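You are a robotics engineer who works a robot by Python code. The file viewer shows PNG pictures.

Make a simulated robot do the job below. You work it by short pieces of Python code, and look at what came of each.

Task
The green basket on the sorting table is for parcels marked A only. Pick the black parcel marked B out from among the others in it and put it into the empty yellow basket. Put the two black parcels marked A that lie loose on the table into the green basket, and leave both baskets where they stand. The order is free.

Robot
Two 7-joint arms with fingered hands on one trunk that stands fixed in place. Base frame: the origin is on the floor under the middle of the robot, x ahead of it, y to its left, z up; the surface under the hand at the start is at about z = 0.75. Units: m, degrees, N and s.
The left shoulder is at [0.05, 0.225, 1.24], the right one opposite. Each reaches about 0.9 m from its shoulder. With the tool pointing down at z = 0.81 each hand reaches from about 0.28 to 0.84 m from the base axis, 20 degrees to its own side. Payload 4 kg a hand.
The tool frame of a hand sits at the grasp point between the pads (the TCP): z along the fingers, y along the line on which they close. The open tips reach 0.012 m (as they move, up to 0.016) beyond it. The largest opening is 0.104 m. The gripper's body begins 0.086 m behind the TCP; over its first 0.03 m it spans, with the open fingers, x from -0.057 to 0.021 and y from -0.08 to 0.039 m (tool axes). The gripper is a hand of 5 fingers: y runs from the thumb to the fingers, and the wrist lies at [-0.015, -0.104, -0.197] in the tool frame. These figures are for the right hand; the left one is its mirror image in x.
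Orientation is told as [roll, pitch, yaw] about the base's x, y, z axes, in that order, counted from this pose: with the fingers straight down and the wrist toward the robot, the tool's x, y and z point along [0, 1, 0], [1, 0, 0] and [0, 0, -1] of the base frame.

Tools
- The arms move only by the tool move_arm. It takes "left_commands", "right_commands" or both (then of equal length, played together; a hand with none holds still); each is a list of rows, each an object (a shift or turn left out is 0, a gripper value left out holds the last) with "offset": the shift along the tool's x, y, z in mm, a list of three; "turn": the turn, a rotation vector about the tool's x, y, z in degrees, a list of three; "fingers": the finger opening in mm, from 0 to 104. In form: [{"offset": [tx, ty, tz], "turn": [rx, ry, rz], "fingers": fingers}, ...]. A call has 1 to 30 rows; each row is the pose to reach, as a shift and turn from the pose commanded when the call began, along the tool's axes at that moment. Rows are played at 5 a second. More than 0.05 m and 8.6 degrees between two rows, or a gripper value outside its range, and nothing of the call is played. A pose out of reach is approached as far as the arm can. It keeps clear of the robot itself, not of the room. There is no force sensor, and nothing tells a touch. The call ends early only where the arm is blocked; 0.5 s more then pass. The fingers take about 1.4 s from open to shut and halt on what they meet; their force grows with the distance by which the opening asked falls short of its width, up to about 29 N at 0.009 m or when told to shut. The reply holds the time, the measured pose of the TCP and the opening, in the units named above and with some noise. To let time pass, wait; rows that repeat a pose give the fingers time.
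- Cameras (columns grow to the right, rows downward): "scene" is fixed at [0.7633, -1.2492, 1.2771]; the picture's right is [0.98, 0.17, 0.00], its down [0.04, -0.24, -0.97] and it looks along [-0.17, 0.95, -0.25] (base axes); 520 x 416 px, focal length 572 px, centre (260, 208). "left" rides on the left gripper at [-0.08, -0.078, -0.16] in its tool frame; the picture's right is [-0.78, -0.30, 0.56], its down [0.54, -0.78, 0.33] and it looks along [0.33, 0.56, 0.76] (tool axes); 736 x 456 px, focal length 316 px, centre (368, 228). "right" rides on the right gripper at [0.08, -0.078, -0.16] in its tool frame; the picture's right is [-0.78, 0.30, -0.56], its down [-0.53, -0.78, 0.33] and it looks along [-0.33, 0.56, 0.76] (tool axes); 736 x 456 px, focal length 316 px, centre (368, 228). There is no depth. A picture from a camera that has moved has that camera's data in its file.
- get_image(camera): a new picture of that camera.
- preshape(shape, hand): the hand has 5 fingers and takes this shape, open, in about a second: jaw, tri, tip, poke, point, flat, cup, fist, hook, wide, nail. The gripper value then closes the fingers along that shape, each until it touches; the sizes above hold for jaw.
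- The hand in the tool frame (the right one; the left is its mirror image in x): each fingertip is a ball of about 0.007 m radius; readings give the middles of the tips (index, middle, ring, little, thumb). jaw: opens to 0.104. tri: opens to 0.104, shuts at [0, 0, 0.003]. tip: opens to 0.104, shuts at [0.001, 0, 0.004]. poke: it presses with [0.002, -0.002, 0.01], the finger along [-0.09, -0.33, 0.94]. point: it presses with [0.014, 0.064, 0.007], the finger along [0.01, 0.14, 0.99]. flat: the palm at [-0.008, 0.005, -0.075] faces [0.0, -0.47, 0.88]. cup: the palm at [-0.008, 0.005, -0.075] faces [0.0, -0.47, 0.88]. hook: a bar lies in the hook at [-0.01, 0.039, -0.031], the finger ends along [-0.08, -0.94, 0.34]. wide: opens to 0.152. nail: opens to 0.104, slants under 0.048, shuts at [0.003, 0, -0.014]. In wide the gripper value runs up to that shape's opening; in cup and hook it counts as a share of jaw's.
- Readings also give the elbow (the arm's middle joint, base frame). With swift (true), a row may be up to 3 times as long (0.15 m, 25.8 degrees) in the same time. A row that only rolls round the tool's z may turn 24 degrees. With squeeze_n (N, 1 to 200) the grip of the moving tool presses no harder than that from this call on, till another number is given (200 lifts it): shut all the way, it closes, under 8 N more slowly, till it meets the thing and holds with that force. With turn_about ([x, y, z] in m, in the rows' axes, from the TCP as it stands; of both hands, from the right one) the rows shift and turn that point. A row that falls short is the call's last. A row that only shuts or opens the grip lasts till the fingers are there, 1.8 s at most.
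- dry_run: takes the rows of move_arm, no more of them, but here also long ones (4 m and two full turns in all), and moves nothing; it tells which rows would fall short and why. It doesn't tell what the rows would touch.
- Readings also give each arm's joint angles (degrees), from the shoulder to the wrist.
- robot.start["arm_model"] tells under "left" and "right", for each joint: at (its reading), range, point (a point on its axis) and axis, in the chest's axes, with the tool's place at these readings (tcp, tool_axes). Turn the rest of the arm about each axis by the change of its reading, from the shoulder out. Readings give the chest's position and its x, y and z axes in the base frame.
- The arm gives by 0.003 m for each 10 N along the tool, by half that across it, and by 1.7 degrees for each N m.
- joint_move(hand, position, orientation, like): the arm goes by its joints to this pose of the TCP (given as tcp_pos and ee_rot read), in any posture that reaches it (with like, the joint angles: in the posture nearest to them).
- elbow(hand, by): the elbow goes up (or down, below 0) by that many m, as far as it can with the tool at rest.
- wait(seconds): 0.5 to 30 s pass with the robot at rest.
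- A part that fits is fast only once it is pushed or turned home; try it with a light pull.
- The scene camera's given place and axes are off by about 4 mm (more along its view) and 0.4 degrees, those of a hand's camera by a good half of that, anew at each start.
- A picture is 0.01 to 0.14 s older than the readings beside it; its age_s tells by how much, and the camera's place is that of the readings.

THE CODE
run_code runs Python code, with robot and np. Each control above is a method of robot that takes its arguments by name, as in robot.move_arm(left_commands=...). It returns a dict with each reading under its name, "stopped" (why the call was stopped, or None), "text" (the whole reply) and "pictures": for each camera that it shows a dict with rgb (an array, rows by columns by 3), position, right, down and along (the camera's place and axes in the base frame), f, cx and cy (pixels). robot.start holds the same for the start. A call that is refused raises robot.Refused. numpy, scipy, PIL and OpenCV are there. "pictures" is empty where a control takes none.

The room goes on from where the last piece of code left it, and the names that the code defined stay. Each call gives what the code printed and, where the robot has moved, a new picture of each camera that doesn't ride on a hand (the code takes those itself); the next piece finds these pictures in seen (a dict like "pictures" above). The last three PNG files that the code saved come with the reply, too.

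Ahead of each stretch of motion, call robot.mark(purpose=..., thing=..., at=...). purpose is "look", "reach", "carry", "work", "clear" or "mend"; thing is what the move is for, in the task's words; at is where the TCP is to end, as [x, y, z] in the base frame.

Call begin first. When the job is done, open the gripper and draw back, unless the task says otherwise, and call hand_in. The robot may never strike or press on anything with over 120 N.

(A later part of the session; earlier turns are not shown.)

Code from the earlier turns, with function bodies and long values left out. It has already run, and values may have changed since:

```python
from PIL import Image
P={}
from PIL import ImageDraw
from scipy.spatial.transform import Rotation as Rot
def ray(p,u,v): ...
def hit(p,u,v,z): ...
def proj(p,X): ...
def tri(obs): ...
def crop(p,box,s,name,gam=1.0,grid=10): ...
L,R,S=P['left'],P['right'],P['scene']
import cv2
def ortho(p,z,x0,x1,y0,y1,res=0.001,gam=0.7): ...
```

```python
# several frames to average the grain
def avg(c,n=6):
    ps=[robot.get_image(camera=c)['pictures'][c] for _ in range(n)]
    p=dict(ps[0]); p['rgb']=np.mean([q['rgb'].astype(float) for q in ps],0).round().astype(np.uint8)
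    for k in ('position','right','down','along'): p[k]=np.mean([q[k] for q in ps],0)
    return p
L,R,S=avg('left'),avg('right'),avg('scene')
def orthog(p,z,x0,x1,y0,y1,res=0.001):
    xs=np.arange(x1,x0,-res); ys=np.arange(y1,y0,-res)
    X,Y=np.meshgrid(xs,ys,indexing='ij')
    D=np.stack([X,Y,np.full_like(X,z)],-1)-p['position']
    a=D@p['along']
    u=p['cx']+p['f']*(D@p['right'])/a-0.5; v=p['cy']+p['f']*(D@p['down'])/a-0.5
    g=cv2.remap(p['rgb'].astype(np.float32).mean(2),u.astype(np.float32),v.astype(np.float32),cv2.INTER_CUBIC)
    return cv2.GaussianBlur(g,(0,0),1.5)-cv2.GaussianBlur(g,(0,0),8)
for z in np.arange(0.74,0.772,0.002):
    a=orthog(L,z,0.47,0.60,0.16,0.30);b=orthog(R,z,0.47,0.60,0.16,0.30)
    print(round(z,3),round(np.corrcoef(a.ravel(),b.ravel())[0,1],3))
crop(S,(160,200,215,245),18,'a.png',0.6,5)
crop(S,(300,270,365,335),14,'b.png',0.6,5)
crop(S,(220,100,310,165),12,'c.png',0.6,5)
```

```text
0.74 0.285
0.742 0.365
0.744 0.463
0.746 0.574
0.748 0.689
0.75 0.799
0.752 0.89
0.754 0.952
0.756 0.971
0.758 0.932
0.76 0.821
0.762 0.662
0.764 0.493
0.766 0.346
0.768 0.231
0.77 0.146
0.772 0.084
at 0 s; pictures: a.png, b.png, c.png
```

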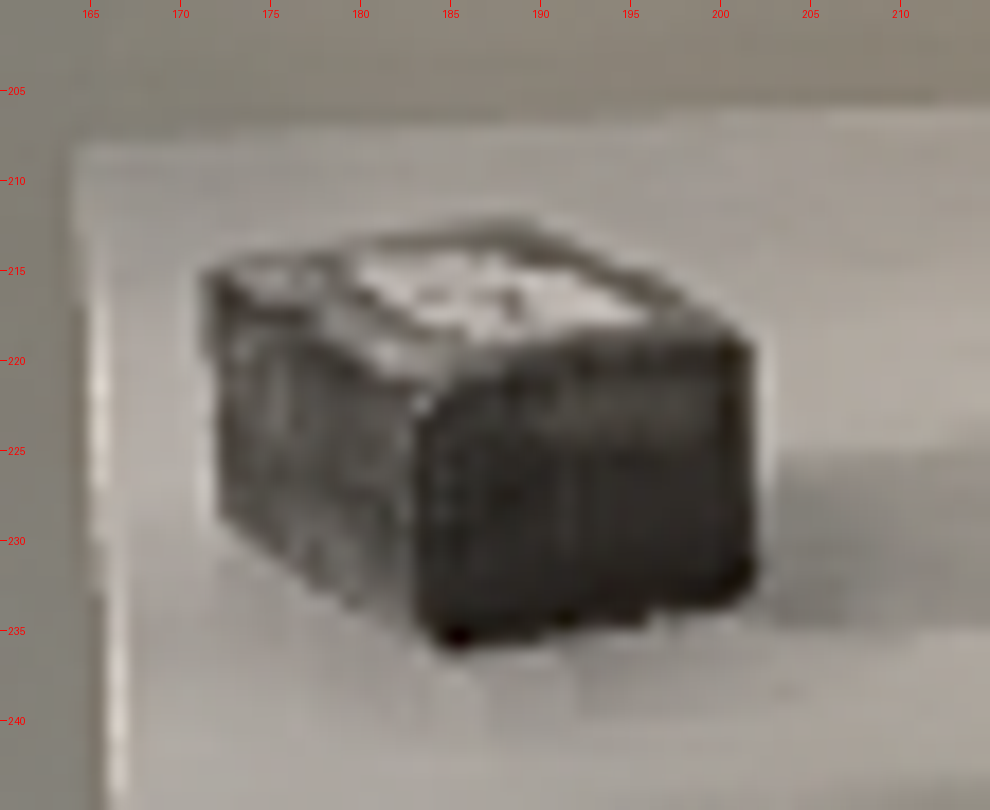

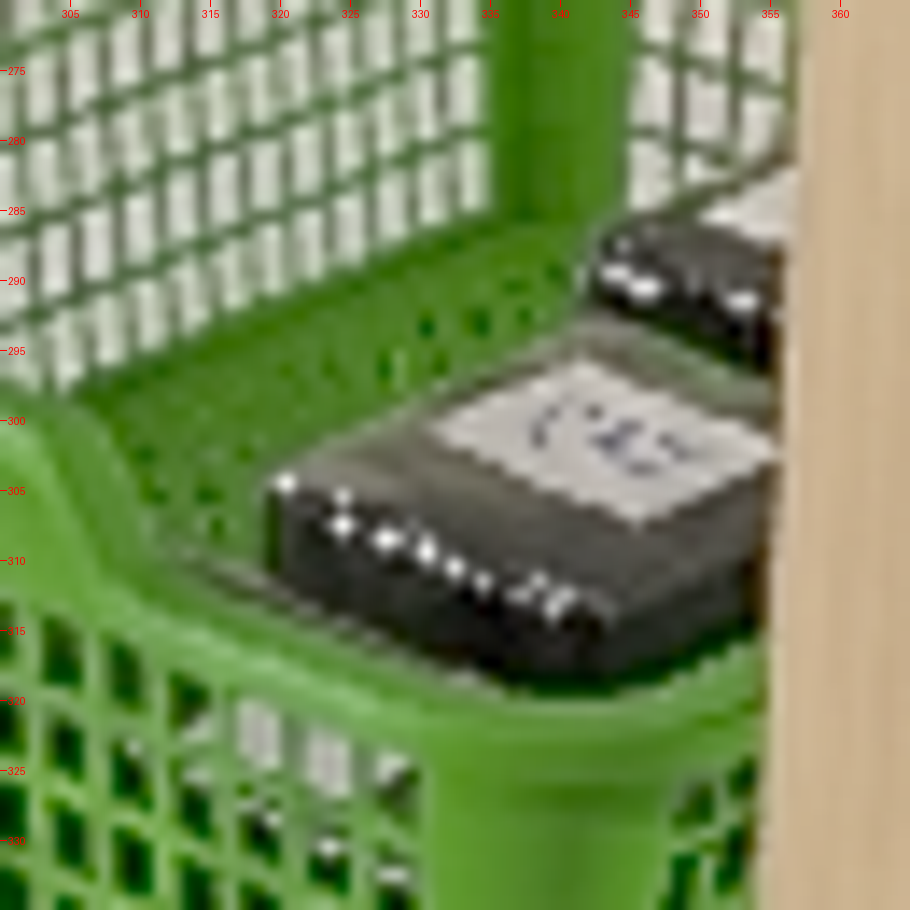

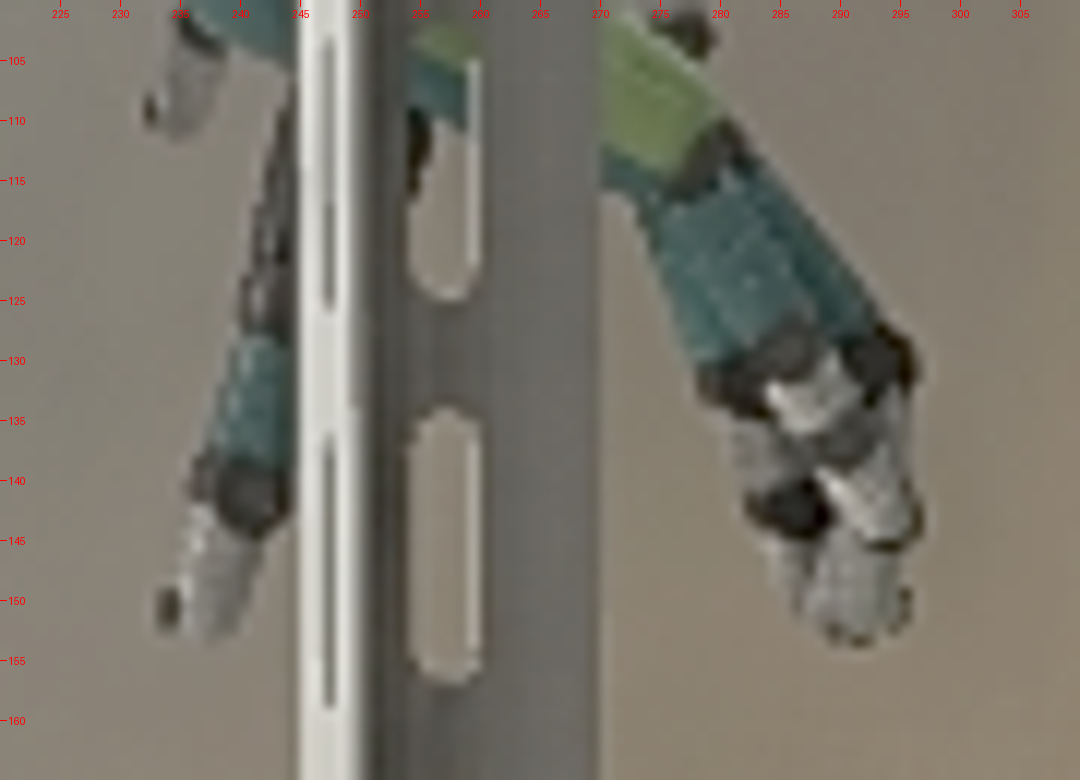

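```python
from scipy.optimize import least_squares
R0=np.array([[0,1,0],[1,0,0],[0,0,-1.]]).T
def Rm(rpy): return Rot.from_euler('xyz',rpy,degrees=True).as_matrix()@R0
st=robot.start
print(Rm(st['right_ee_rot']))
def tipw(st,h,i): return np.array(st[h+'_tcp_pos'])+Rm(st[h+'_ee_rot'])@np.array(st[h+'_fingertips'][i])
ZT=0.754
pts=[(tipw(st,'right',4),(236.9,150.3)),(tipw(st,'left',4),(234.8,109.2)),(hit(R,118.5,358.5,ZT),(224,273.7)),
 (np.array([0.6205,0.3563,0.785]),(306.5,231.2)),(np.array([0.7235,0.3577,0.786]),(343,232)),(hit(L,665,436,ZT),(202,249.7))]
def adj(p,x):
    q=dict(p); M=Rot.from_rotvec(x[:3]).as_matrix()
    for k in ('right','down','along'): q[k]=M@p[k]
    q['position']=p['position']+x[3:]
    return q
def res(x):
    q=adj(S,x)
    return np.concatenate([np.concatenate([(proj(q,X)-uv)/0.8 for X,uv in pts]),x[:3]/np.radians(.4),x[3:]/0.005])
print([proj(S,X)-uv for X,uv in pts])
sol=least_squares(res,np.zeros(6)); SX=sol.x; S2=adj(S,SX)
print(np.degrees(SX[:3]),SX[3:],[proj(S2,X)-uv for X,uv in pts])
for n,uv in dict(a=(172,228.8),b=(184,236.8),c=(202.3,233.3)).items(): print('A2 bottom',n,hit(S2,*uv,ZT))
for z in (0.795,0.80):
  for n,uv in dict(a=(171,215.3),b=(183.7,221.5),c=(202,219),d=(189,212.3)).items(): print('A2 top',z,n,hit(S2,*uv,z))
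print('B far-left top',tri([(S2,341.5,292.5),(R,369,289)]))
print('B label',tri([(S2,341.5,295.5),(R,379.5,301)]))
for z in (0.785,0.79):
  for uv in [(319.5,304),(341.5,292.5),(344,314),(341.5,295.5),(330.5,300.5),(345.5,307.3),(356,302)]: print('B',z,uv,hit(S2,*uv,z))
print('yellow rim', tri([(L,408,445),(S2,219,196)]), tri([(L,437,260),(S2,291,203.5)]),tri([(L,299,255),(S2,321,184)]))
print('green rim', tri([(R,317,213),(S2,338,248)]), tri([(R,353,452),(S2,242,284)]),tri([(R,474,398),(S2,339,321)]))
print('table edge',hit(S2,164,208,ZT),hit(S2,176,392,ZT),hit(S2,246,386,ZT))
```

```text
[[-0.3681  0.9298  0.    ]
 [ 0.9298  0.3681  0.    ]
 [ 0.      0.     -1.    ]]
[array([1.4996, 5.6217]), array([0.4509, 5.2832]), array([1.2976, 4.1885]), array([0.3167, 5.1202]), array([-0.748 ,  5.6524]), array([4.9136, 4.2784])]
[-0.4005 -0.1328 -0.0663] [-0.      0.0073 -0.004 ] [array([0.0331, 0.104 ]), array([-0.8567, -0.2283]), array([-0.2055, -0.5147]), array([-0.7157,  0.3877]), array([-1.637 ,  0.9439]), array([ 3.4101, -0.4716])]
A2 bottom a [0.1927 0.4137 0.754 ]
A2 bottom b [0.255  0.3396 0.754 ]
A2 bottom c [0.2997 0.3839 0.754 ]
A2 top 0.795 a [0.1874 0.4245 0.795 ]
A2 top 0.795 b [0.2482 0.3631 0.795 ]
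A2 top 0.795 c [0.2953 0.4    0.795 ]
A2 top 0.795 d [0.2327 0.4697 0.795 ]
A2 top 0.8 a [0.1934 0.4071 0.8   ]
A2 top 0.8 b [0.2535 0.3463 0.8   ]
A2 top 0.8 c [0.3002 0.3828 0.8   ]
A2 top 0.8 d [0.2383 0.4518 0.8   ]
B far-left top (array([ 0.7417, -0.0942,  0.7922]), [array([ 0.9, -0.5]), array([-0.8,  1. ])])
B label (array([ 0.7417, -0.121 ,  0.7962]), [array([ 0.5, -0.2]), array([-0.4,  0.5])])
B 0.785 (319.5, 304) [ 0.6972 -0.1482  0.785 ]
B 0.785 (341.5, 292.5) [ 0.7396 -0.0799  0.785 ]
B 0.785 (344, 314) [ 0.7484 -0.1876  0.785 ]
B 0.785 (341.5, 295.5) [ 0.7402 -0.0962  0.785 ]
B 0.785 (330.5, 300.5) [ 0.7185 -0.1266  0.785 ]
B 0.785 (345.5, 307.3) [ 0.7504 -0.1552  0.785 ]
B 0.785 (356, 302) [ 0.7711 -0.125   0.785 ]
B 0.79 (319.5, 304) [ 0.6978 -0.1594  0.79  ]
B 0.79 (341.5, 292.5) [ 0.7399 -0.0918  0.79  ]
B 0.79 (344, 314) [ 0.7485 -0.1984  0.79  ]
B 0.79 (341.5, 295.5) [ 0.7404 -0.108   0.79  ]
B 0.79 (330.5, 300.5) [ 0.719 -0.138  0.79 ]
B 0.79 (345.5, 307.3) [ 0.7505 -0.1664  0.79  ]
B 0.79 (356, 302) [ 0.771  -0.1364  0.79  ]
yellow rim (array([0.3198, 0.523 , 0.8401]), [array([0. , 0.2]), array([0.1, 0. ])]) (array([0.5676, 0.4582, 0.8435]), [array([1. , 2.4]), array([ 1.2, -0.5])]) (array([0.635 , 0.7725, 0.8396]), [array([0.2, 0.4]), array([ 0.2, -0.2])])
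green rim (array([0.725 , 0.0608, 0.8391]), [array([-0.3,  0.4]), array([ 0.3, -0.2])]) (array([ 0.5454, -0.2009,  0.8394]), [array([ 0. , -0.1]), array([-0.1,  0. ])]) (array([ 0.7413, -0.3409,  0.8416]), [array([ 0.5, -0.8]), array([-0.8,  0.4])])
table edge [0.0815 0.6581 0.754 ] [ 0.4902 -0.4615  0.754 ] [ 0.5978 -0.4248  0.754 ]
at 0 s; pictures: none, as the robot has not moved
```

```python
AM=robot.start['arm_model']; CH=np.array([0,0,1.24])
def fk(h,q,full=False):
    m=AM[h]; Rr=np.eye(3); t=np.zeros(3); pts=[]
    for i in range(7):
        a=np.array(m['axis'][i]);a=a/np.linalg.norm(a);p=np.array(m['point'][i])
        pts.append(Rr@p+t+CH)
        Ri=Rot.from_rotvec(a*np.radians(q[i]-m['at'][i])).as_matrix()
        t=Rr@(p-Ri@p)+t; Rr=Rr@Ri
    T=np.array(m['tool_axes']).T
    out=(Rr@np.array(m['tcp'])+t+CH,Rr@T)
    return out+(pts,) if full else out
print(fk('right',AM['right']['at']))
def ik(h,pos,Rt,q0=None,w=0.0003):
    m=AM[h]; q0=np.array(m['at'] if q0 is None else q0,float); lo,hi=np.array(m['range']).T
    def f(q):
        p,Rr=fk(h,q)
        return np.concatenate([(p-pos)*100,Rot.from_matrix(Rr@Rt.T).as_rotvec()*20,w*(q-q0)])
    s=least_squares(f,np.clip(q0,lo+1,hi-1),bounds=(lo,hi))
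    r=f(s.x)
    return s.x.round(0),round(np.linalg.norm(r[:3])*10,1),round(np.degrees(np.linalg.norm(r[3:6])/20),1)
def Ry(yaw,tilt=0,roll=0):
    # tilt>0: fingers point away from the wrist side (tool +y); roll>0: fingers point toward tool +x
    return Rm([0,0,yaw])@Rot.from_euler('xy',[-tilt,roll],degrees=True).as_matrix()
print(Ry(0,10)[:,2],Ry(0,0,10)[:,2])
GC=np.array([0.733,-0.140]);ang=np.radians(55.6);GU=np.array([np.cos(ang),np.sin(ang)]);GV=np.array([GU[1],-GU[0]])
def G(u,v,z): return np.r_[GC+u*GU+v*GV,z]
print('B right',ik('right',np.array([.745,-.1475,.775]),Ry(-34)))
for t in (0,15,28): print('B left',t,ik('left',np.array([.745,-.1475,.775]),Ry(-34,t)))
for u in (-.06,0,.06):
  for v in (-.06,-.04,-.02,0):
    print(u,v,[ik('left',G(u,v,.778),Ry(-34,t))[1] for t in (0,5,10,20)])
for y in (90,-90):
  for t,r in ((0,0),(10,0),(0,10),(0,-10),(0,20)):
    print('A1',y,t,r,ik('left',np.array([.672,.385,.772]),Ry(y,t,r)))
print('A2',ik('left',np.array([.2465,.397,.78]),Ry(43)))
print('yellow',ik('left',np.array([.475,.645,.78]),Ry(20)))
```

```text
(array([ 0.5529, -0.0002,  1.0805]), array([[-0.3683,  0.9297, -0.0004],
       [ 0.9297,  0.3683,  0.0001],
       [ 0.0002, -0.0003, -1.    ]]))
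[ 0.1736  0.     -0.9848] [ 0.      0.1736 -0.9848]
B right (array([ 61.,   2., -69.,  29.,  22., -59.,  75.]), np.float64(0.0), np.float64(0.0))
B left 0 (array([-66., 147.,  40., 105.,  15., -11., 107.]), np.float64(345.0), np.float64(16.6))
B left 15 (array([-66., 147.,  39., 106.,  -9., -14., 128.]), np.float64(343.6), np.float64(8.8))
B left 28 (array([-66., 147.,  38., 106., -23., -17., 140.]), np.float64(343.7), np.float64(9.3))
-0.06 -0.06 [np.float64(308.7), np.float64(308.1), np.float64(307.7), np.float64(307.5)]
-0.06 -0.04 [np.float64(322.3), np.float64(321.7), np.float64(321.3), np.float64(321.0)]
-0.06 -0.02 [np.float64(336.1), np.float64(335.5), np.float64(335.1), np.float64(334.8)]
-0.06 0 [np.float64(350.1), np.float64(349.5), np.float64(349.1), np.float64(348.8)]
0 -0.06 [np.float64(290.7), np.float64(290.0), np.float64(289.6), np.float64(289.3)]
0 -0.04 [np.float64(304.5), np.float64(303.9), np.float64(303.4), np.float64(303.1)]
0 -0.02 [np.float64(318.7), np.float64(318.0), np.float64(317.5), np.float64(317.2)]
0 0 [np.float64(333.0), np.float64(332.4), np.float64(331.9), np.float64(331.5)]
0.06 -0.06 [np.float64(276.6), np.float64(275.9), np.float64(275.4), np.float64(275.1)]
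0.06 -0.04 [np.float64(290.7), np.float64(290.0), np.float64(289.5), np.float64(289.2)]
0.06 -0.02 [np.float64(305.1), np.float64(304.4), np.float64(303.9), np.float64(303.5)]
0.06 0 [np.float64(319.7), np.float64(319.0), np.float64(318.5), np.float64(318.1)]
A1 90 0 0 (array([ 55.,  14., -40.,  30.,   4., -84., 102.]), np.float64(0.0), np.float64(0.0))
A1 90 10 0 (array([ 56.,  10., -46.,  23.,  -3., -83., 107.]), np.float64(0.0), np.float64(0.0))
A1 90 0 10 (array([ 65.,   7., -56.,   7.,  19., -78.,  96.]), np.float64(8.3), np.float64(2.5))
A1 90 0 -10 (array([ 46.,  19., -37.,  47.,  -0., -83., 109.]), np.float64(0.0), np.float64(0.0))
A1 90 0 20 (array([-66., 147.,  17.,  85.,  95., -45., 126.]), np.float64(144.7), np.float64(28.2))
A1 -90 0 0 (array([  65.,   24.,  -70.,    7.,  112.,  -75., -119.]), np.float64(27.3), np.float64(8.5))
A1 -90 10 0 (array([  63.,   26.,  -61.,    7.,  113.,  -78., -122.]), np.float64(36.1), np.float64(11.3))
A1 -90 0 10 (array([  63.,   24.,  -39.,    7.,   87.,  -74., -126.]), np.float64(14.3), np.float64(4.3))
A1 -90 0 -10 (array([  66.,   23.,  -73.,    7.,  112.,  -78., -112.]), np.float64(41.1), np.float64(12.9))
A1 -90 0 20 (array([  61.,   24.,  -21.,    7.,   76.,  -73., -134.]), np.float64(2.3), np.float64(0.7))
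A2 (array([-51.,  60.,  -3., 133.,  -7., -70.,  99.]), np.float64(0.0), np.float64(0.0))
yellow (array([  0.,  64., -11.,  71.,  60., -36.,  12.]), np.float64(0.0), np.float64(0.0))
at 0 s; pictures: none, as the robot has not moved
```

```python
qs=[60,0,-50,30,10,-60,40]
for t in (0,15,28): print('B left',t,ik('left',np.array([.745,-.1475,.775]),Ry(-34,t),qs))
for u in (-.06,0,.06):
  for v in (-.06,-.04,-.02,0):
    print(u,v,[(lambda r:(float(r[1]),int(r[0][1]),int(r[0][3])))(ik('left',G(u,v,.778),Ry(-34,t),qs)) for t in (0,5,10,20)])
def orthoG(p,z,res=0.0004,gam=0.6,hu=0.19,hv=0.15):
    us=np.arange(hu,-hu,-res); vs=np.arange(hv,-hv,-res)
    V,U=np.meshgrid(vs,us,indexing='ij')
    W=np.stack([GC[0]+U*GU[0]+V*GV[0],GC[1]+U*GU[1]+V*GV[1],np.full_like(U,z)],-1)
    D=W-p['position']; a=np.maximum(D@p['along'],1e-3)
    u=p['cx']+p['f']*(D@p['right'])/a-0.5; v=p['cy']+p['f']*(D@p['down'])/a-0.5
    im=cv2.remap(p['rgb'],u.astype(np.float32),v.astype(np.float32),cv2.INTER_CUBIC)
    im=Image.fromarray((255*(im/255.)**gam).astype(np.uint8)); d=ImageDraw.Draw(im)
    for vv in np.arange(-0.14,0.141,0.02):
        r=(hv-vv)/res; d.text((4,r-5),f'{vv:.2f}',fill=(255,0,0))
        for uu in np.arange(-0.18,0.181,0.02):
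            c=(hu-uu)/res; d.ellipse([c-1,r-1,c+1,r+1],fill=(255,0,0))
    for uu in np.arange(-0.18,0.181,0.02): d.text(((hu-uu)/res-12,4),f'{uu:.2f}',fill=(255,0,0))
    d.text((40,20),f'z={z}',fill=(255,255,0))
    return im
orthoG(R,0.757).save('a.png');orthoG(R,0.793).save('b.png');orthoG(R,0.84).save('c.png')
```

```text
B left 0 (array([ 63., -22., -55.,   7.,  46., -26.,  -7.]), np.float64(39.3), np.float64(6.9))
B left 15 (array([ 60., -20., -54.,   7.,  56., -13., -18.]), np.float64(22.1), np.float64(2.6))
B left 28 (array([ 57., -19., -78.,   7.,  11.,   5.,  49.]), np.float64(14.0), np.float64(0.9))
-0.06 -0.06 [(0.0, -15, 34), (0.0, -11, 41), (0.0, -8, 46), (0.0, -4, 52)]
-0.06 -0.04 [(0.0, -23, 13), (0.0, -17, 29), (0.0, -13, 36), (0.0, -8, 44)]
-0.06 -0.02 [(12.1, -23, 11), (4.4, -23, 10), (0.0, -21, 19), (0.0, -13, 33)]
-0.06 0 [(25.2, -23, 11), (18.2, -23, 11), (11.4, -23, 10), (0.1, -23, 9)]
0 -0.06 [(0.0, -13, 29), (0.0, -8, 37), (0.0, -5, 43), (0.0, 1, 49)]
0 -0.04 [(3.3, -21, 7), (0.0, -15, 22), (0.0, -10, 32), (0.0, -4, 40)]
0 -0.02 [(15.7, -21, 7), (8.5, -21, 7), (1.6, -21, 7), (0.0, -10, 28)]
0 0 [(28.7, -21, 7), (22.0, -21, 7), (15.7, -21, 7), (5.4, -21, 7)]
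0.06 -0.06 [(0.0, -14, 15), (0.0, -8, 29), (0.0, -4, 36), (0.0, 4, 43)]
0.06 -0.04 [(10.6, -16, 7), (3.5, -16, 7), (0.0, -11, 20), (0.0, -3, 33)]
0.06 -0.02 [(23.0, -17, 7), (16.3, -16, 7), (10.1, -16, 7), (0.0, -16, 9)]
0.06 0 [(36.0, -17, 7), (29.8, -17, 7), (24.0, -16, 7), (14.9, -16, 7)]
at 0 s; pictures: a.png, b.png, c.png
```

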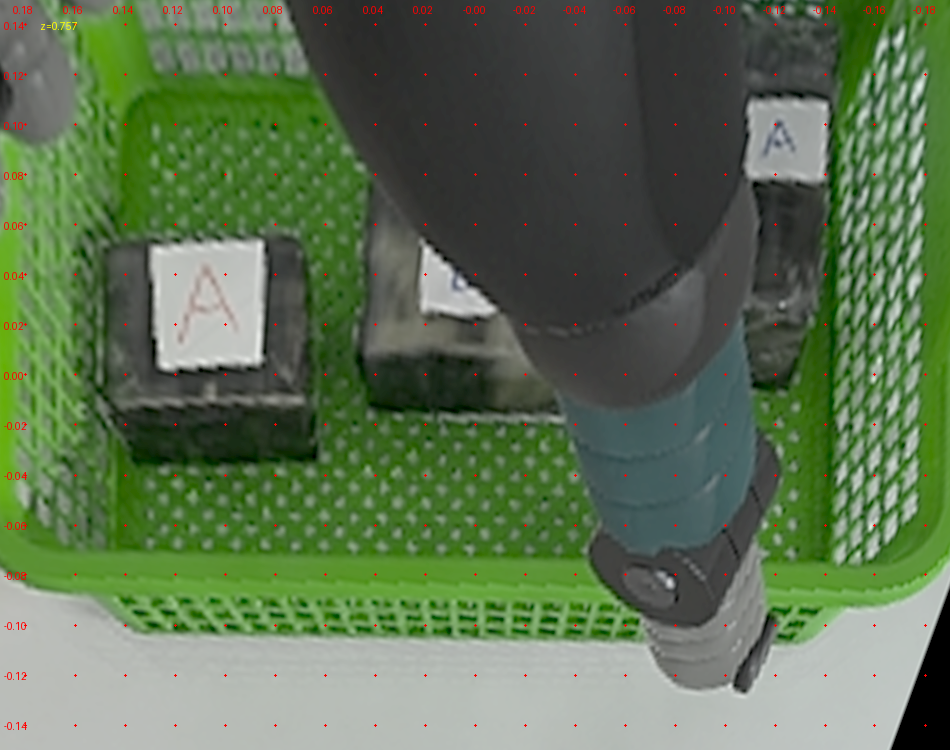

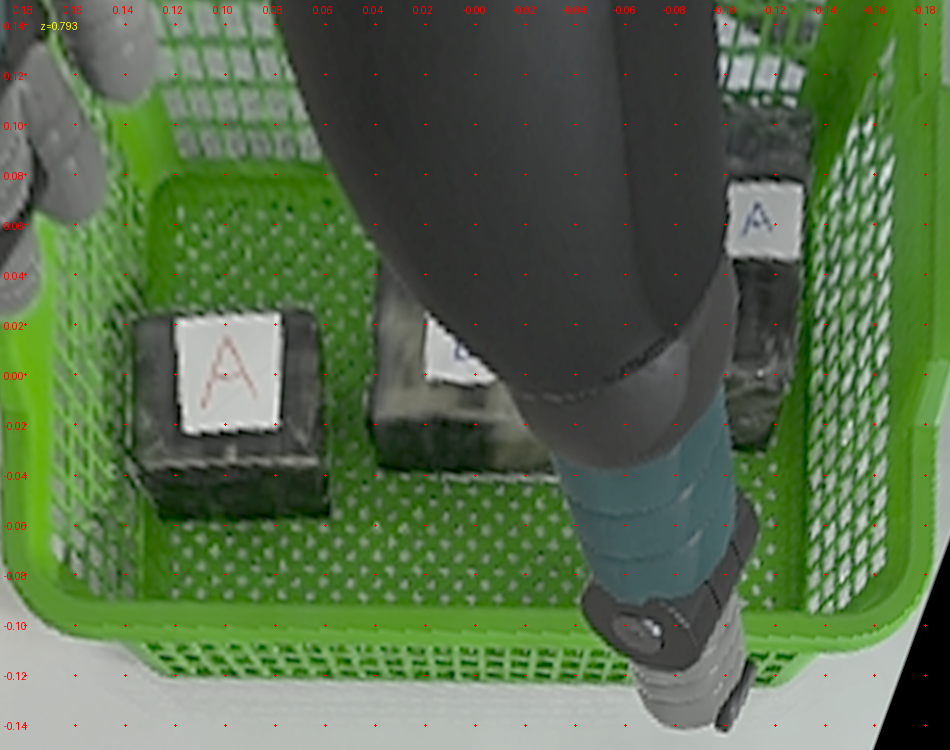

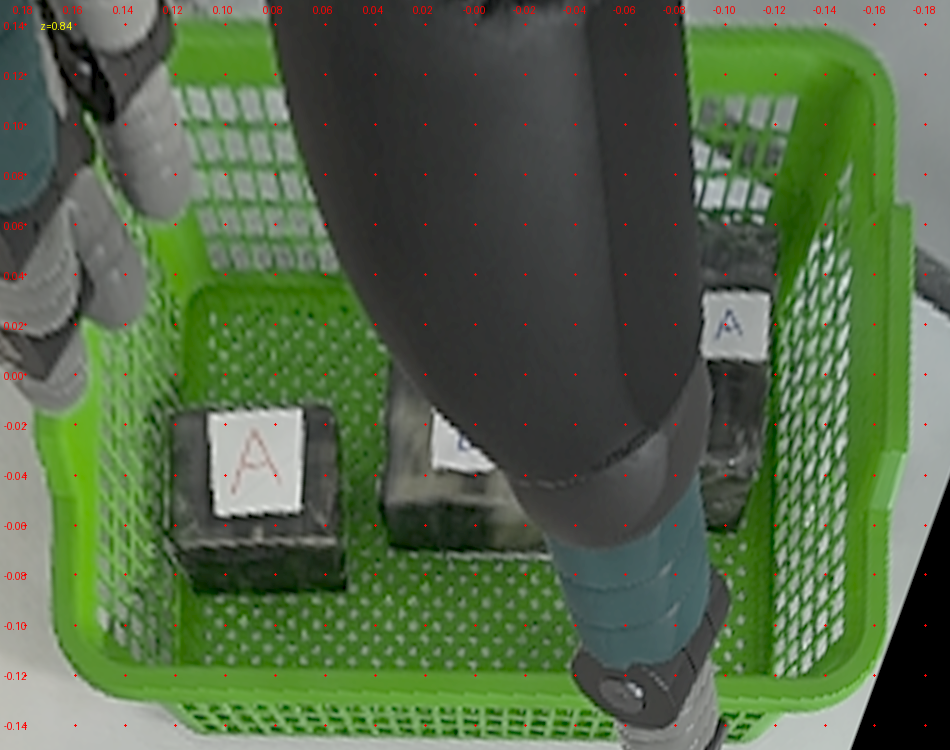

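```python
from scipy.spatial.transform import Slerp
from scipy.interpolate import PchipInterpolator
CMD={h:[np.array(st[h+'_tcp_pos']),Rm(st[h+'_ee_rot']),104.] for h in ('left','right')}
CMD['right'][0]=np.array([0.553,0.0003,1.0803])
def path(h,wps,step=0.04,astep=7.5,n=None,start=None,ease=True,rnd=0.25):
    """wps: list of (pos,R,fingers). Rounded polyline, eased at both ends. returns list of (pos,R,f)"""
    W=[tuple(start or CMD[h])]+[(np.array(p,float),r,float(f)) for p,r,f in wps]
    d=[max(np.linalg.norm(b[0]-a[0])/step,np.degrees(Rot.from_matrix(a[1].T@b[1]).magnitude())/astep,1e-3) for a,b in zip(W,W[1:])]
    s=np.r_[0,np.cumsum(d)]
    pos=PchipInterpolator(s,np.array([w[0] for w in W])) if len(W)>2 else (lambda t:W[0][0]+np.outer(t/s[-1],W[1][0]-W[0][0]))
    sl=Slerp(s,Rot.from_matrix([w[1] for w in W]))
    T=np.linspace(0,s[-1],600); Pp=pos(T); Rr=sl(T); F=np.interp(T,s,[w[2] for w in W])
    c=np.maximum(np.linalg.norm(np.diff(Pp,axis=0),axis=1)/step,np.degrees((Rr[:-1].inv()*Rr[1:]).magnitude())/astep)+1e-9
    c=np.r_[0,np.cumsum(c)]
    def prof(n):
        w=np.ones(n)
        if ease and n>=4: w[0]=0.5; w[-1]=0.35; w[-2]=0.75
        return w
    if n is None:
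        n=1
        while c[-1]/prof(n).sum()>1.0: n+=1
    w=np.cumsum(prof(n)); tt=np.interp(w/w[-1]*c[-1],c,T)
    tt=np.clip(tt,0,s[-1])
    return [(p,r,float(f)) for p,r,f in zip(pos(tt),sl(tt).as_matrix(),np.interp(tt,T,F))]
def rows(h,poses,start=None):
    p0,r0,_=start or CMD[h]
    return [dict(offset=[round(float(x),2) for x in r0.T@(p-p0)*1000],turn=[round(float(x),3) for x in Rot.from_matrix(r0.T@r).as_rotvec(degrees=True)],fingers=round(float(np.clip(f,0,104)),1)) for p,r,f in poses]
def show(r,hs):
    print('t',r['time_s'],'stopped',r['stopped'])
    for h in hs:
        print(h,r[h+'_tcp_pos'],r[h+'_ee_rot'],'w',r[h+'_gripper_width'],'q',r[h+'_joint angles'],'elb',r[h+'_elbow'])
        print('  err mm',np.round((np.array(r[h+'_tcp_pos'])-CMD[h][0])*1000,1),'deg',round(np.degrees(Rot.from_matrix(Rm(r[h+'_ee_rot']).T@CMD[h][1]).magnitude()),1))
def go(squeeze=None,**ps):
    kw={h+'_commands':rows(h,p) for h,p in ps.items()}
    if squeeze: kw['squeeze_n']=squeeze
    r=robot.move_arm(**kw)
    for h,p in ps.items(): CMD[h]=list(p[-1])
    show(r,ps.keys())
    if r['stopped'] or 'short' in r['text']: print(r['text'])
    global last; last=r
    return r
def dry(**ps):
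    r=robot.dry_run(**{h+'_commands':rows(h,p) for h,p in ps.items()}); print(r['text']); return r
pB=G(0.0,0.016,0.777); print(pB)
RB=Ry(-34.4,5)
p1=path('right',[(np.r_[pB[:2],0.89],RB,90)])
print(len(p1))
dry(right=p1+path('right',[(pB,RB,90)],start=p1[-1]))
```

```text
[ 0.7462 -0.149   0.777 ]
10
every row is in reach
right fingertips at the last pose, as now bent (base frame): [[0.797, -0.177, 0.779], [0.789, -0.192, 0.778], [0.779, -0.206, 0.782], [0.767, -0.216, 0.801], [0.698, -0.116, 0.77]]
at 0 s; pictures: scene
```

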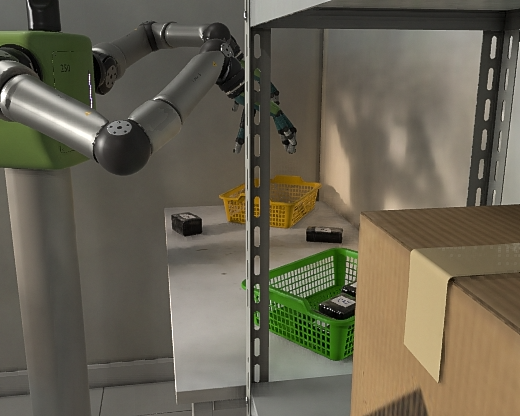

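```python
RB=Ry(-34.4,0)
p1=path('right',[(np.r_[pB[:2],0.89],RB,90)])
r=robot.dry_run(right_commands=rows('right',p1+path('right',[(pB,RB,90)],start=p1[-1])));print(r['text'][:200])
if 'every row is in reach' in r['text']:
    robot.mark(purpose='reach',thing='black parcel marked B',at=[float(x) for x in pB])
    go(right=p1)
    R1=avg('right',4)
    Image.fromarray((255*(R1['rgb']/255.)**0.7).astype(np.uint8)).resize((1472,912),Image.LANCZOS).save('a.png')
    orthoG(R1,0.793).save('b.png');orthoG(R1,0.757).save('c.png')
```

```text
every row is in reach
right fingertips at the last pose, as now bent (base frame): [[0.797, -0.177, 0.774], [0.789, -0.192, 0.773], [0.779, -0.206, 0.777], [0.769, -0.217, 0.796], [0.697, -0.116, 0.77
t 2.5 stopped None
right [0.7454, -0.1477, 0.8903] [0.0, 0.2, -34.4] w 0.0891 q [63.4, 9.8, -59.4, 50.4, 19.5, -77.7, 70.9] elb [0.3662, -0.268, 1.0944]
  err mm [-0.8  1.3  0.3] deg 0.2
at 2 s; pictures: scene, a.png, b.png, c.png
```

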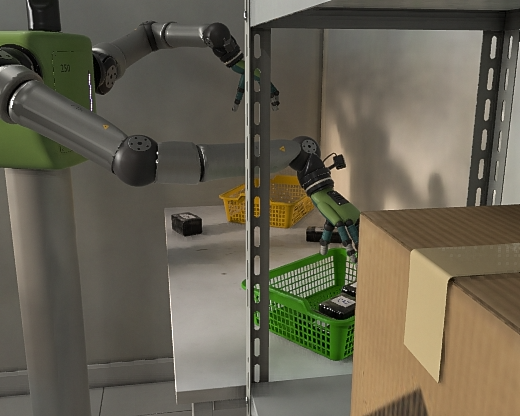

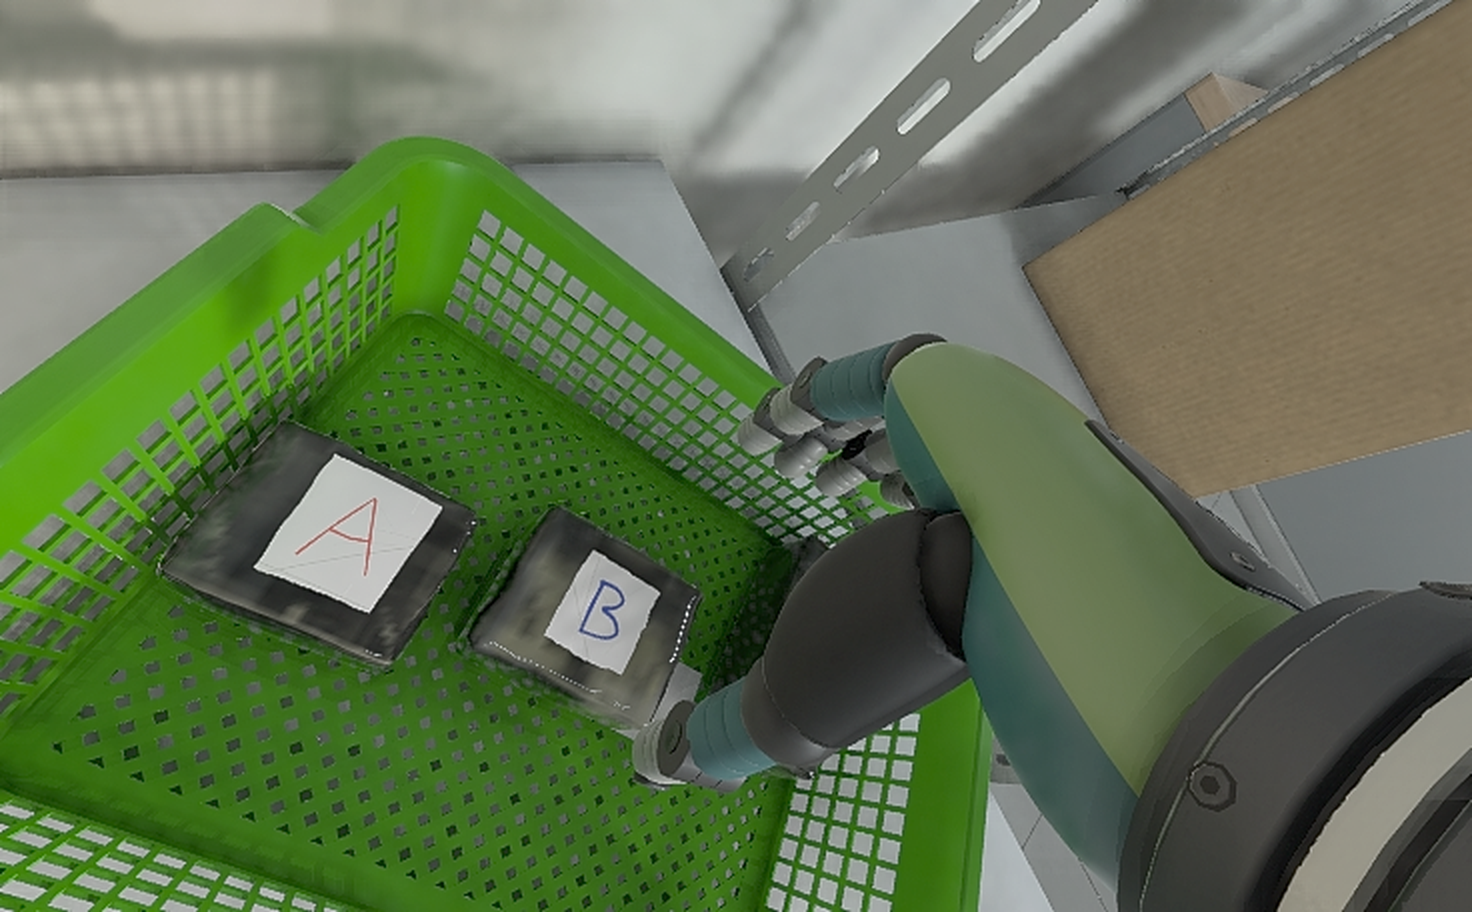

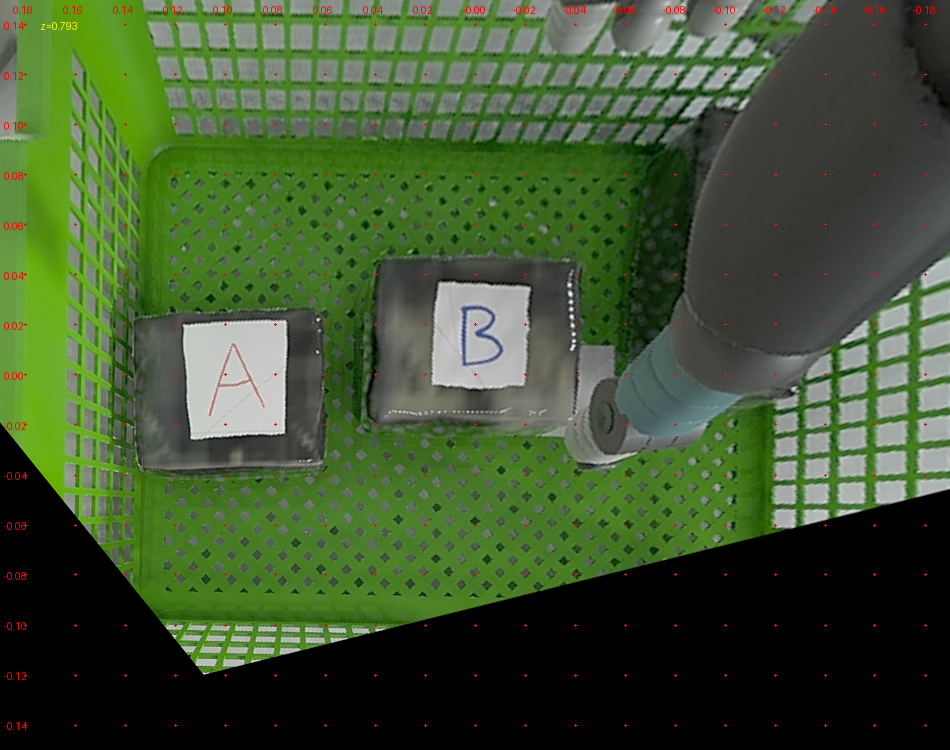

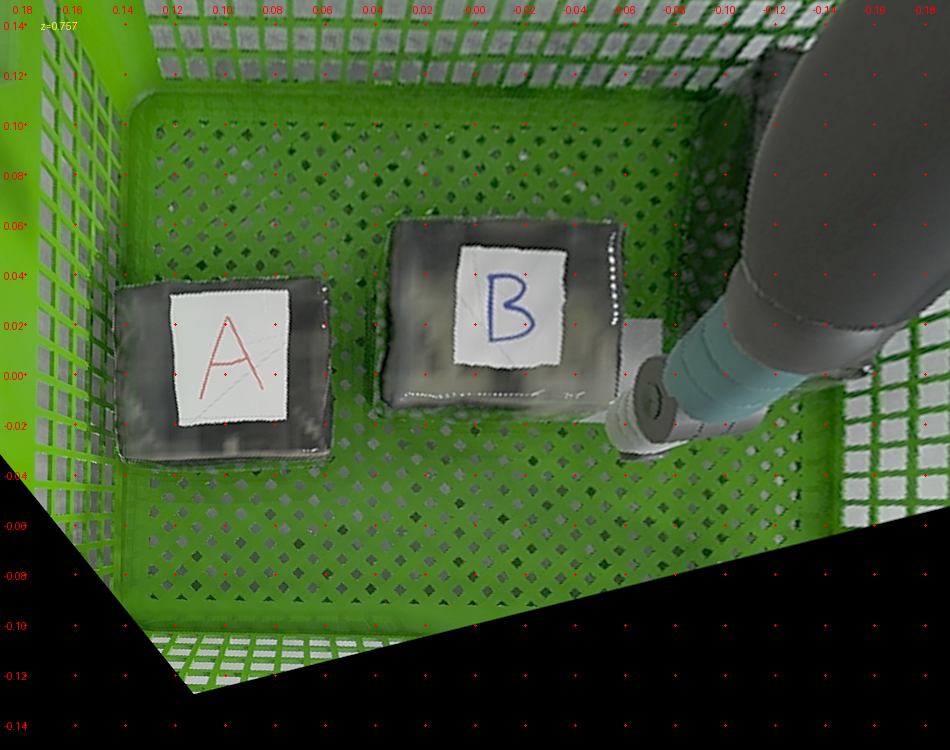

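```python
# re-sync the tracked command with the reading
CMD['right'][0]=CMD['right'][0]+np.array([-0.0006,0.001,0.0002])
pB=G(0.004,0.0145,0.776)
robot.mark(purpose='reach',thing='black parcel marked B',at=[float(x) for x in pB])
p=path('right',[(pB,RB,86)],step=0.03)
p.append((pB,RB,0.))
go(right=p,squeeze=14)
print(last['right_fingertips'])
R2=avg('right',2)
Image.fromarray((255*(R2['rgb']/255.)**0.7).astype(np.uint8)).resize((1472,912),Image.LANCZOS).save('a.png')
```

```text
t 5.5 stopped None
right [0.7473, -0.1462, 0.7758] [0.0, 0.2, -34.4] w 0.0658 q [59.8, 0.2, -60.2, 26.4, 14.7, -58.9, 72.5] elb [0.356, -0.2105, 1.0705]
  err mm [ 0.1 -1.3 -0.2] deg 0.2
[[0.0062, 0.0411, 0.004], [-0.011, 0.0412, 0.0046], [-0.0269, 0.0402, -0.0005], [-0.0426, 0.0416, -0.0114], [0.0005, -0.0407, 0.0034]]
at 6 s; pictures: scene, a.png
```

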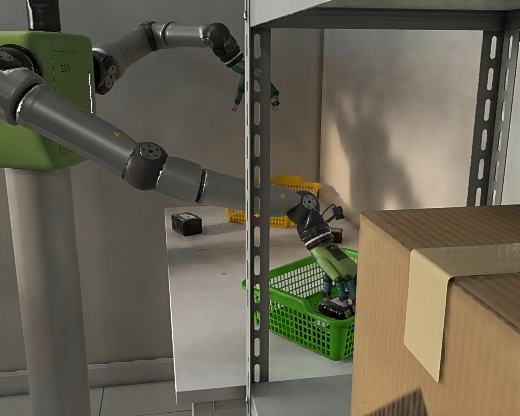

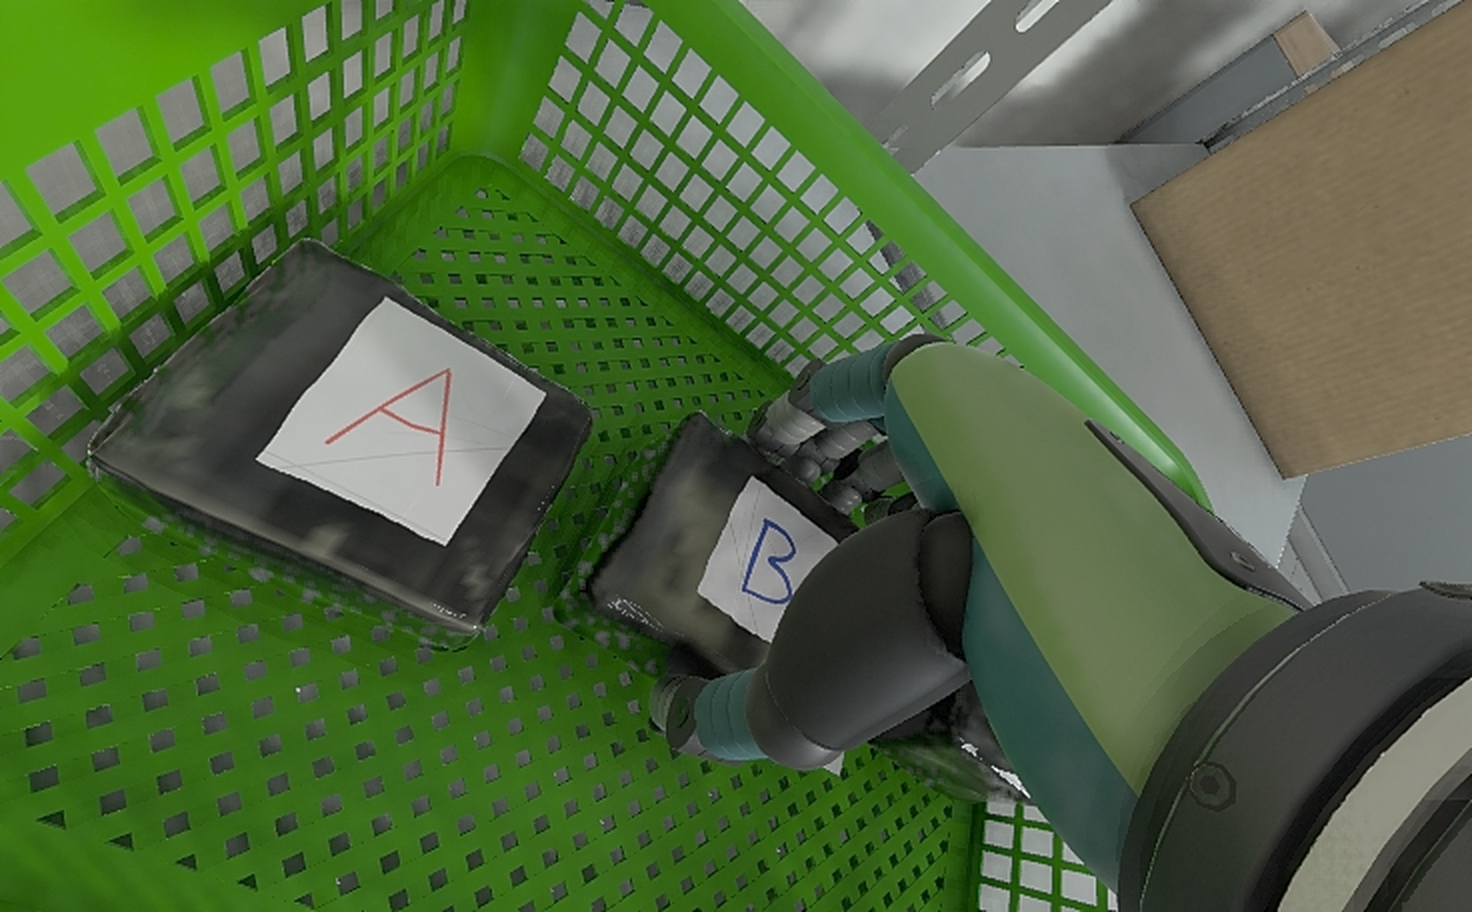

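```python
pRel=np.array([0.52,0.13,0.772]); RRel=Ry(0)
a=CMD['right'][0]
p=path('right',[(a+[0,0,0.075],RB,0),(a+[-0.025,0.025,0.125],Ry(-31),0),([0.60,0.03,0.90],Ry(-11),0),(pRel+[0.006,-0.008,0.06],RRel,0),(pRel+[0,0,0.012],RRel,0)],step=0.036)
p+=[(pRel+[0,0,0.004],RRel,0.),(pRel,RRel,0.)]
print(len(p)); print(np.array([x[0] for x in p]))
r=robot.dry_run(right_commands=rows('right',p));print(r['text'][:100])
if 'every row is in reach' in r['text']:
    robot.mark(purpose='carry',thing='black parcel marked B',at=[float(x) for x in pRel])
    go(right=p)
    print(last['right_fingertips'])
    R3=avg('right',2); L3=avg('left',2)
    def big(p,n): Image.fromarray((255*(p['rgb']/255.)**0.7).astype(np.uint8)).resize((1472,912),Image.LANCZOS).save(n)
    big(R3,'a.png')
```

```text
18
[[ 0.7472 -0.1449  0.7939]
 [ 0.7472 -0.1449  0.8298]
 [ 0.745  -0.1428  0.8653]
 [ 0.731  -0.1289  0.8949]
 [ 0.7078 -0.1038  0.901 ]
 [ 0.6847 -0.0762  0.9009]
 [ 0.6622 -0.0483  0.9008]
 [ 0.6399 -0.0202  0.9006]
 [ 0.6176  0.008   0.9003]
 [ 0.5952  0.0359  0.8995]
 [ 0.5734  0.0629  0.8907]
 [ 0.5532  0.0879  0.8748]
 [ 0.5354  0.11    0.853 ]
 [ 0.5239  0.1247  0.8228]
 [ 0.5205  0.1292  0.7965]
 [ 0.52    0.13    0.784 ]
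 [ 0.52    0.13    0.776 ]
 [ 0.52    0.13    0.772 ]]
every row is in reach
right fingertips at the last pose, as now bent (base frame): [[0.561, 0.134, 0
t 9.4 stopped None
right [0.5212, 0.1293, 0.7725] [0.3, 0.2, 0.0] w 0.0656 q [46.0, -1.6, -79.4, 73.8, 9.0, -77.1, 77.4] elb [0.3054, -0.194, 1.0021]
  err mm [ 1.2 -0.7  0.5] deg 0.4
[[0.0062, 0.0411, 0.004], [-0.011, 0.0412, 0.0046], [-0.0269, 0.0402, -0.0005], [-0.0425, 0.0401, -0.0114], [-0.0008, -0.0411, 0.0026]]
at 9 s; pictures: scene, a.png
```

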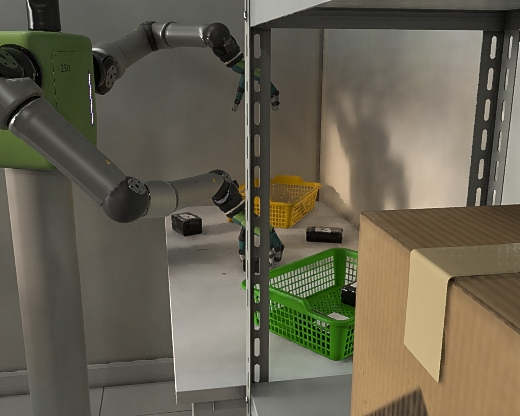

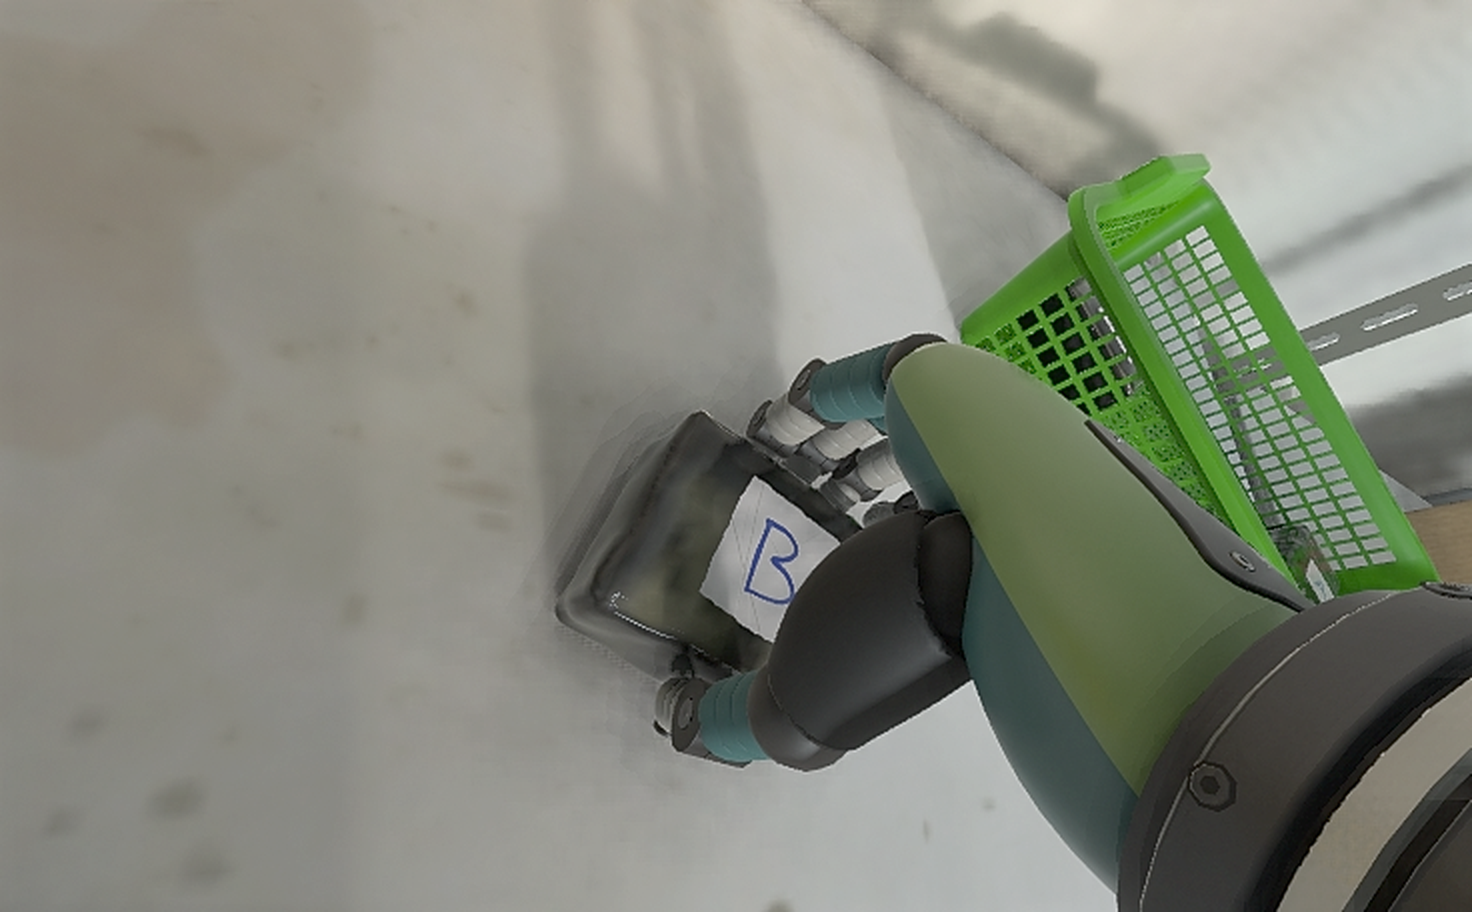

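```python
for z in np.arange(0.744,0.762,0.002):
    a=orthog(R,z,0.47,0.58,0.19,0.28,0.0005);b=orthog(R3,z,0.47,0.58,0.19,0.28,0.0005);c=orthog(L,z,0.47,0.58,0.19,0.28,0.0005)
    c0=G(0.06,-0.06,0)
    d=orthog(R1,z,c0[0]-.02,c0[0]+.02,c0[1]-.02,c0[1]+.02,0.0004);e=orthog(R2,z,c0[0]-.02,c0[0]+.02,c0[1]-.02,c0[1]+.02,0.0004)
    c1=G(0.08,0.075,0)
    f=orthog(R1,z,c1[0]-.018,c1[0]+.018,c1[1]-.018,c1[1]+.018,0.0004);g=orthog(R2,z,c1[0]-.018,c1[0]+.018,c1[1]-.018,c1[1]+.018,0.0004)
    cc=lambda a,b:round(np.corrcoef(a.ravel(),b.ravel())[0,1],3)
    print(round(z,3),'table',cc(a,b),cc(c,b),'floor',cc(d,e),cc(f,g))
crop(seen['scene'],(230,215,370,365),7,'a.png',0.7)
```

```text
0.744 table 0.601 0.295 floor 0.253 0.146
0.746 table 0.662 0.345 floor 0.27 0.126
0.748 table 0.667 0.376 floor 0.282 0.046
0.75 table 0.605 0.384 floor 0.292 -0.024
0.752 table 0.497 0.358 floor 0.3 -0.065
0.754 table 0.375 0.312 floor 0.305 -0.122
0.756 table 0.257 0.25 floor 0.307 -0.161
0.758 table 0.16 0.182 floor 0.309 -0.164
0.76 table 0.087 0.116 floor 0.301 -0.153
0.762 table 0.036 0.058 floor 0.29 -0.099
at 9 s; pictures: a.png
```

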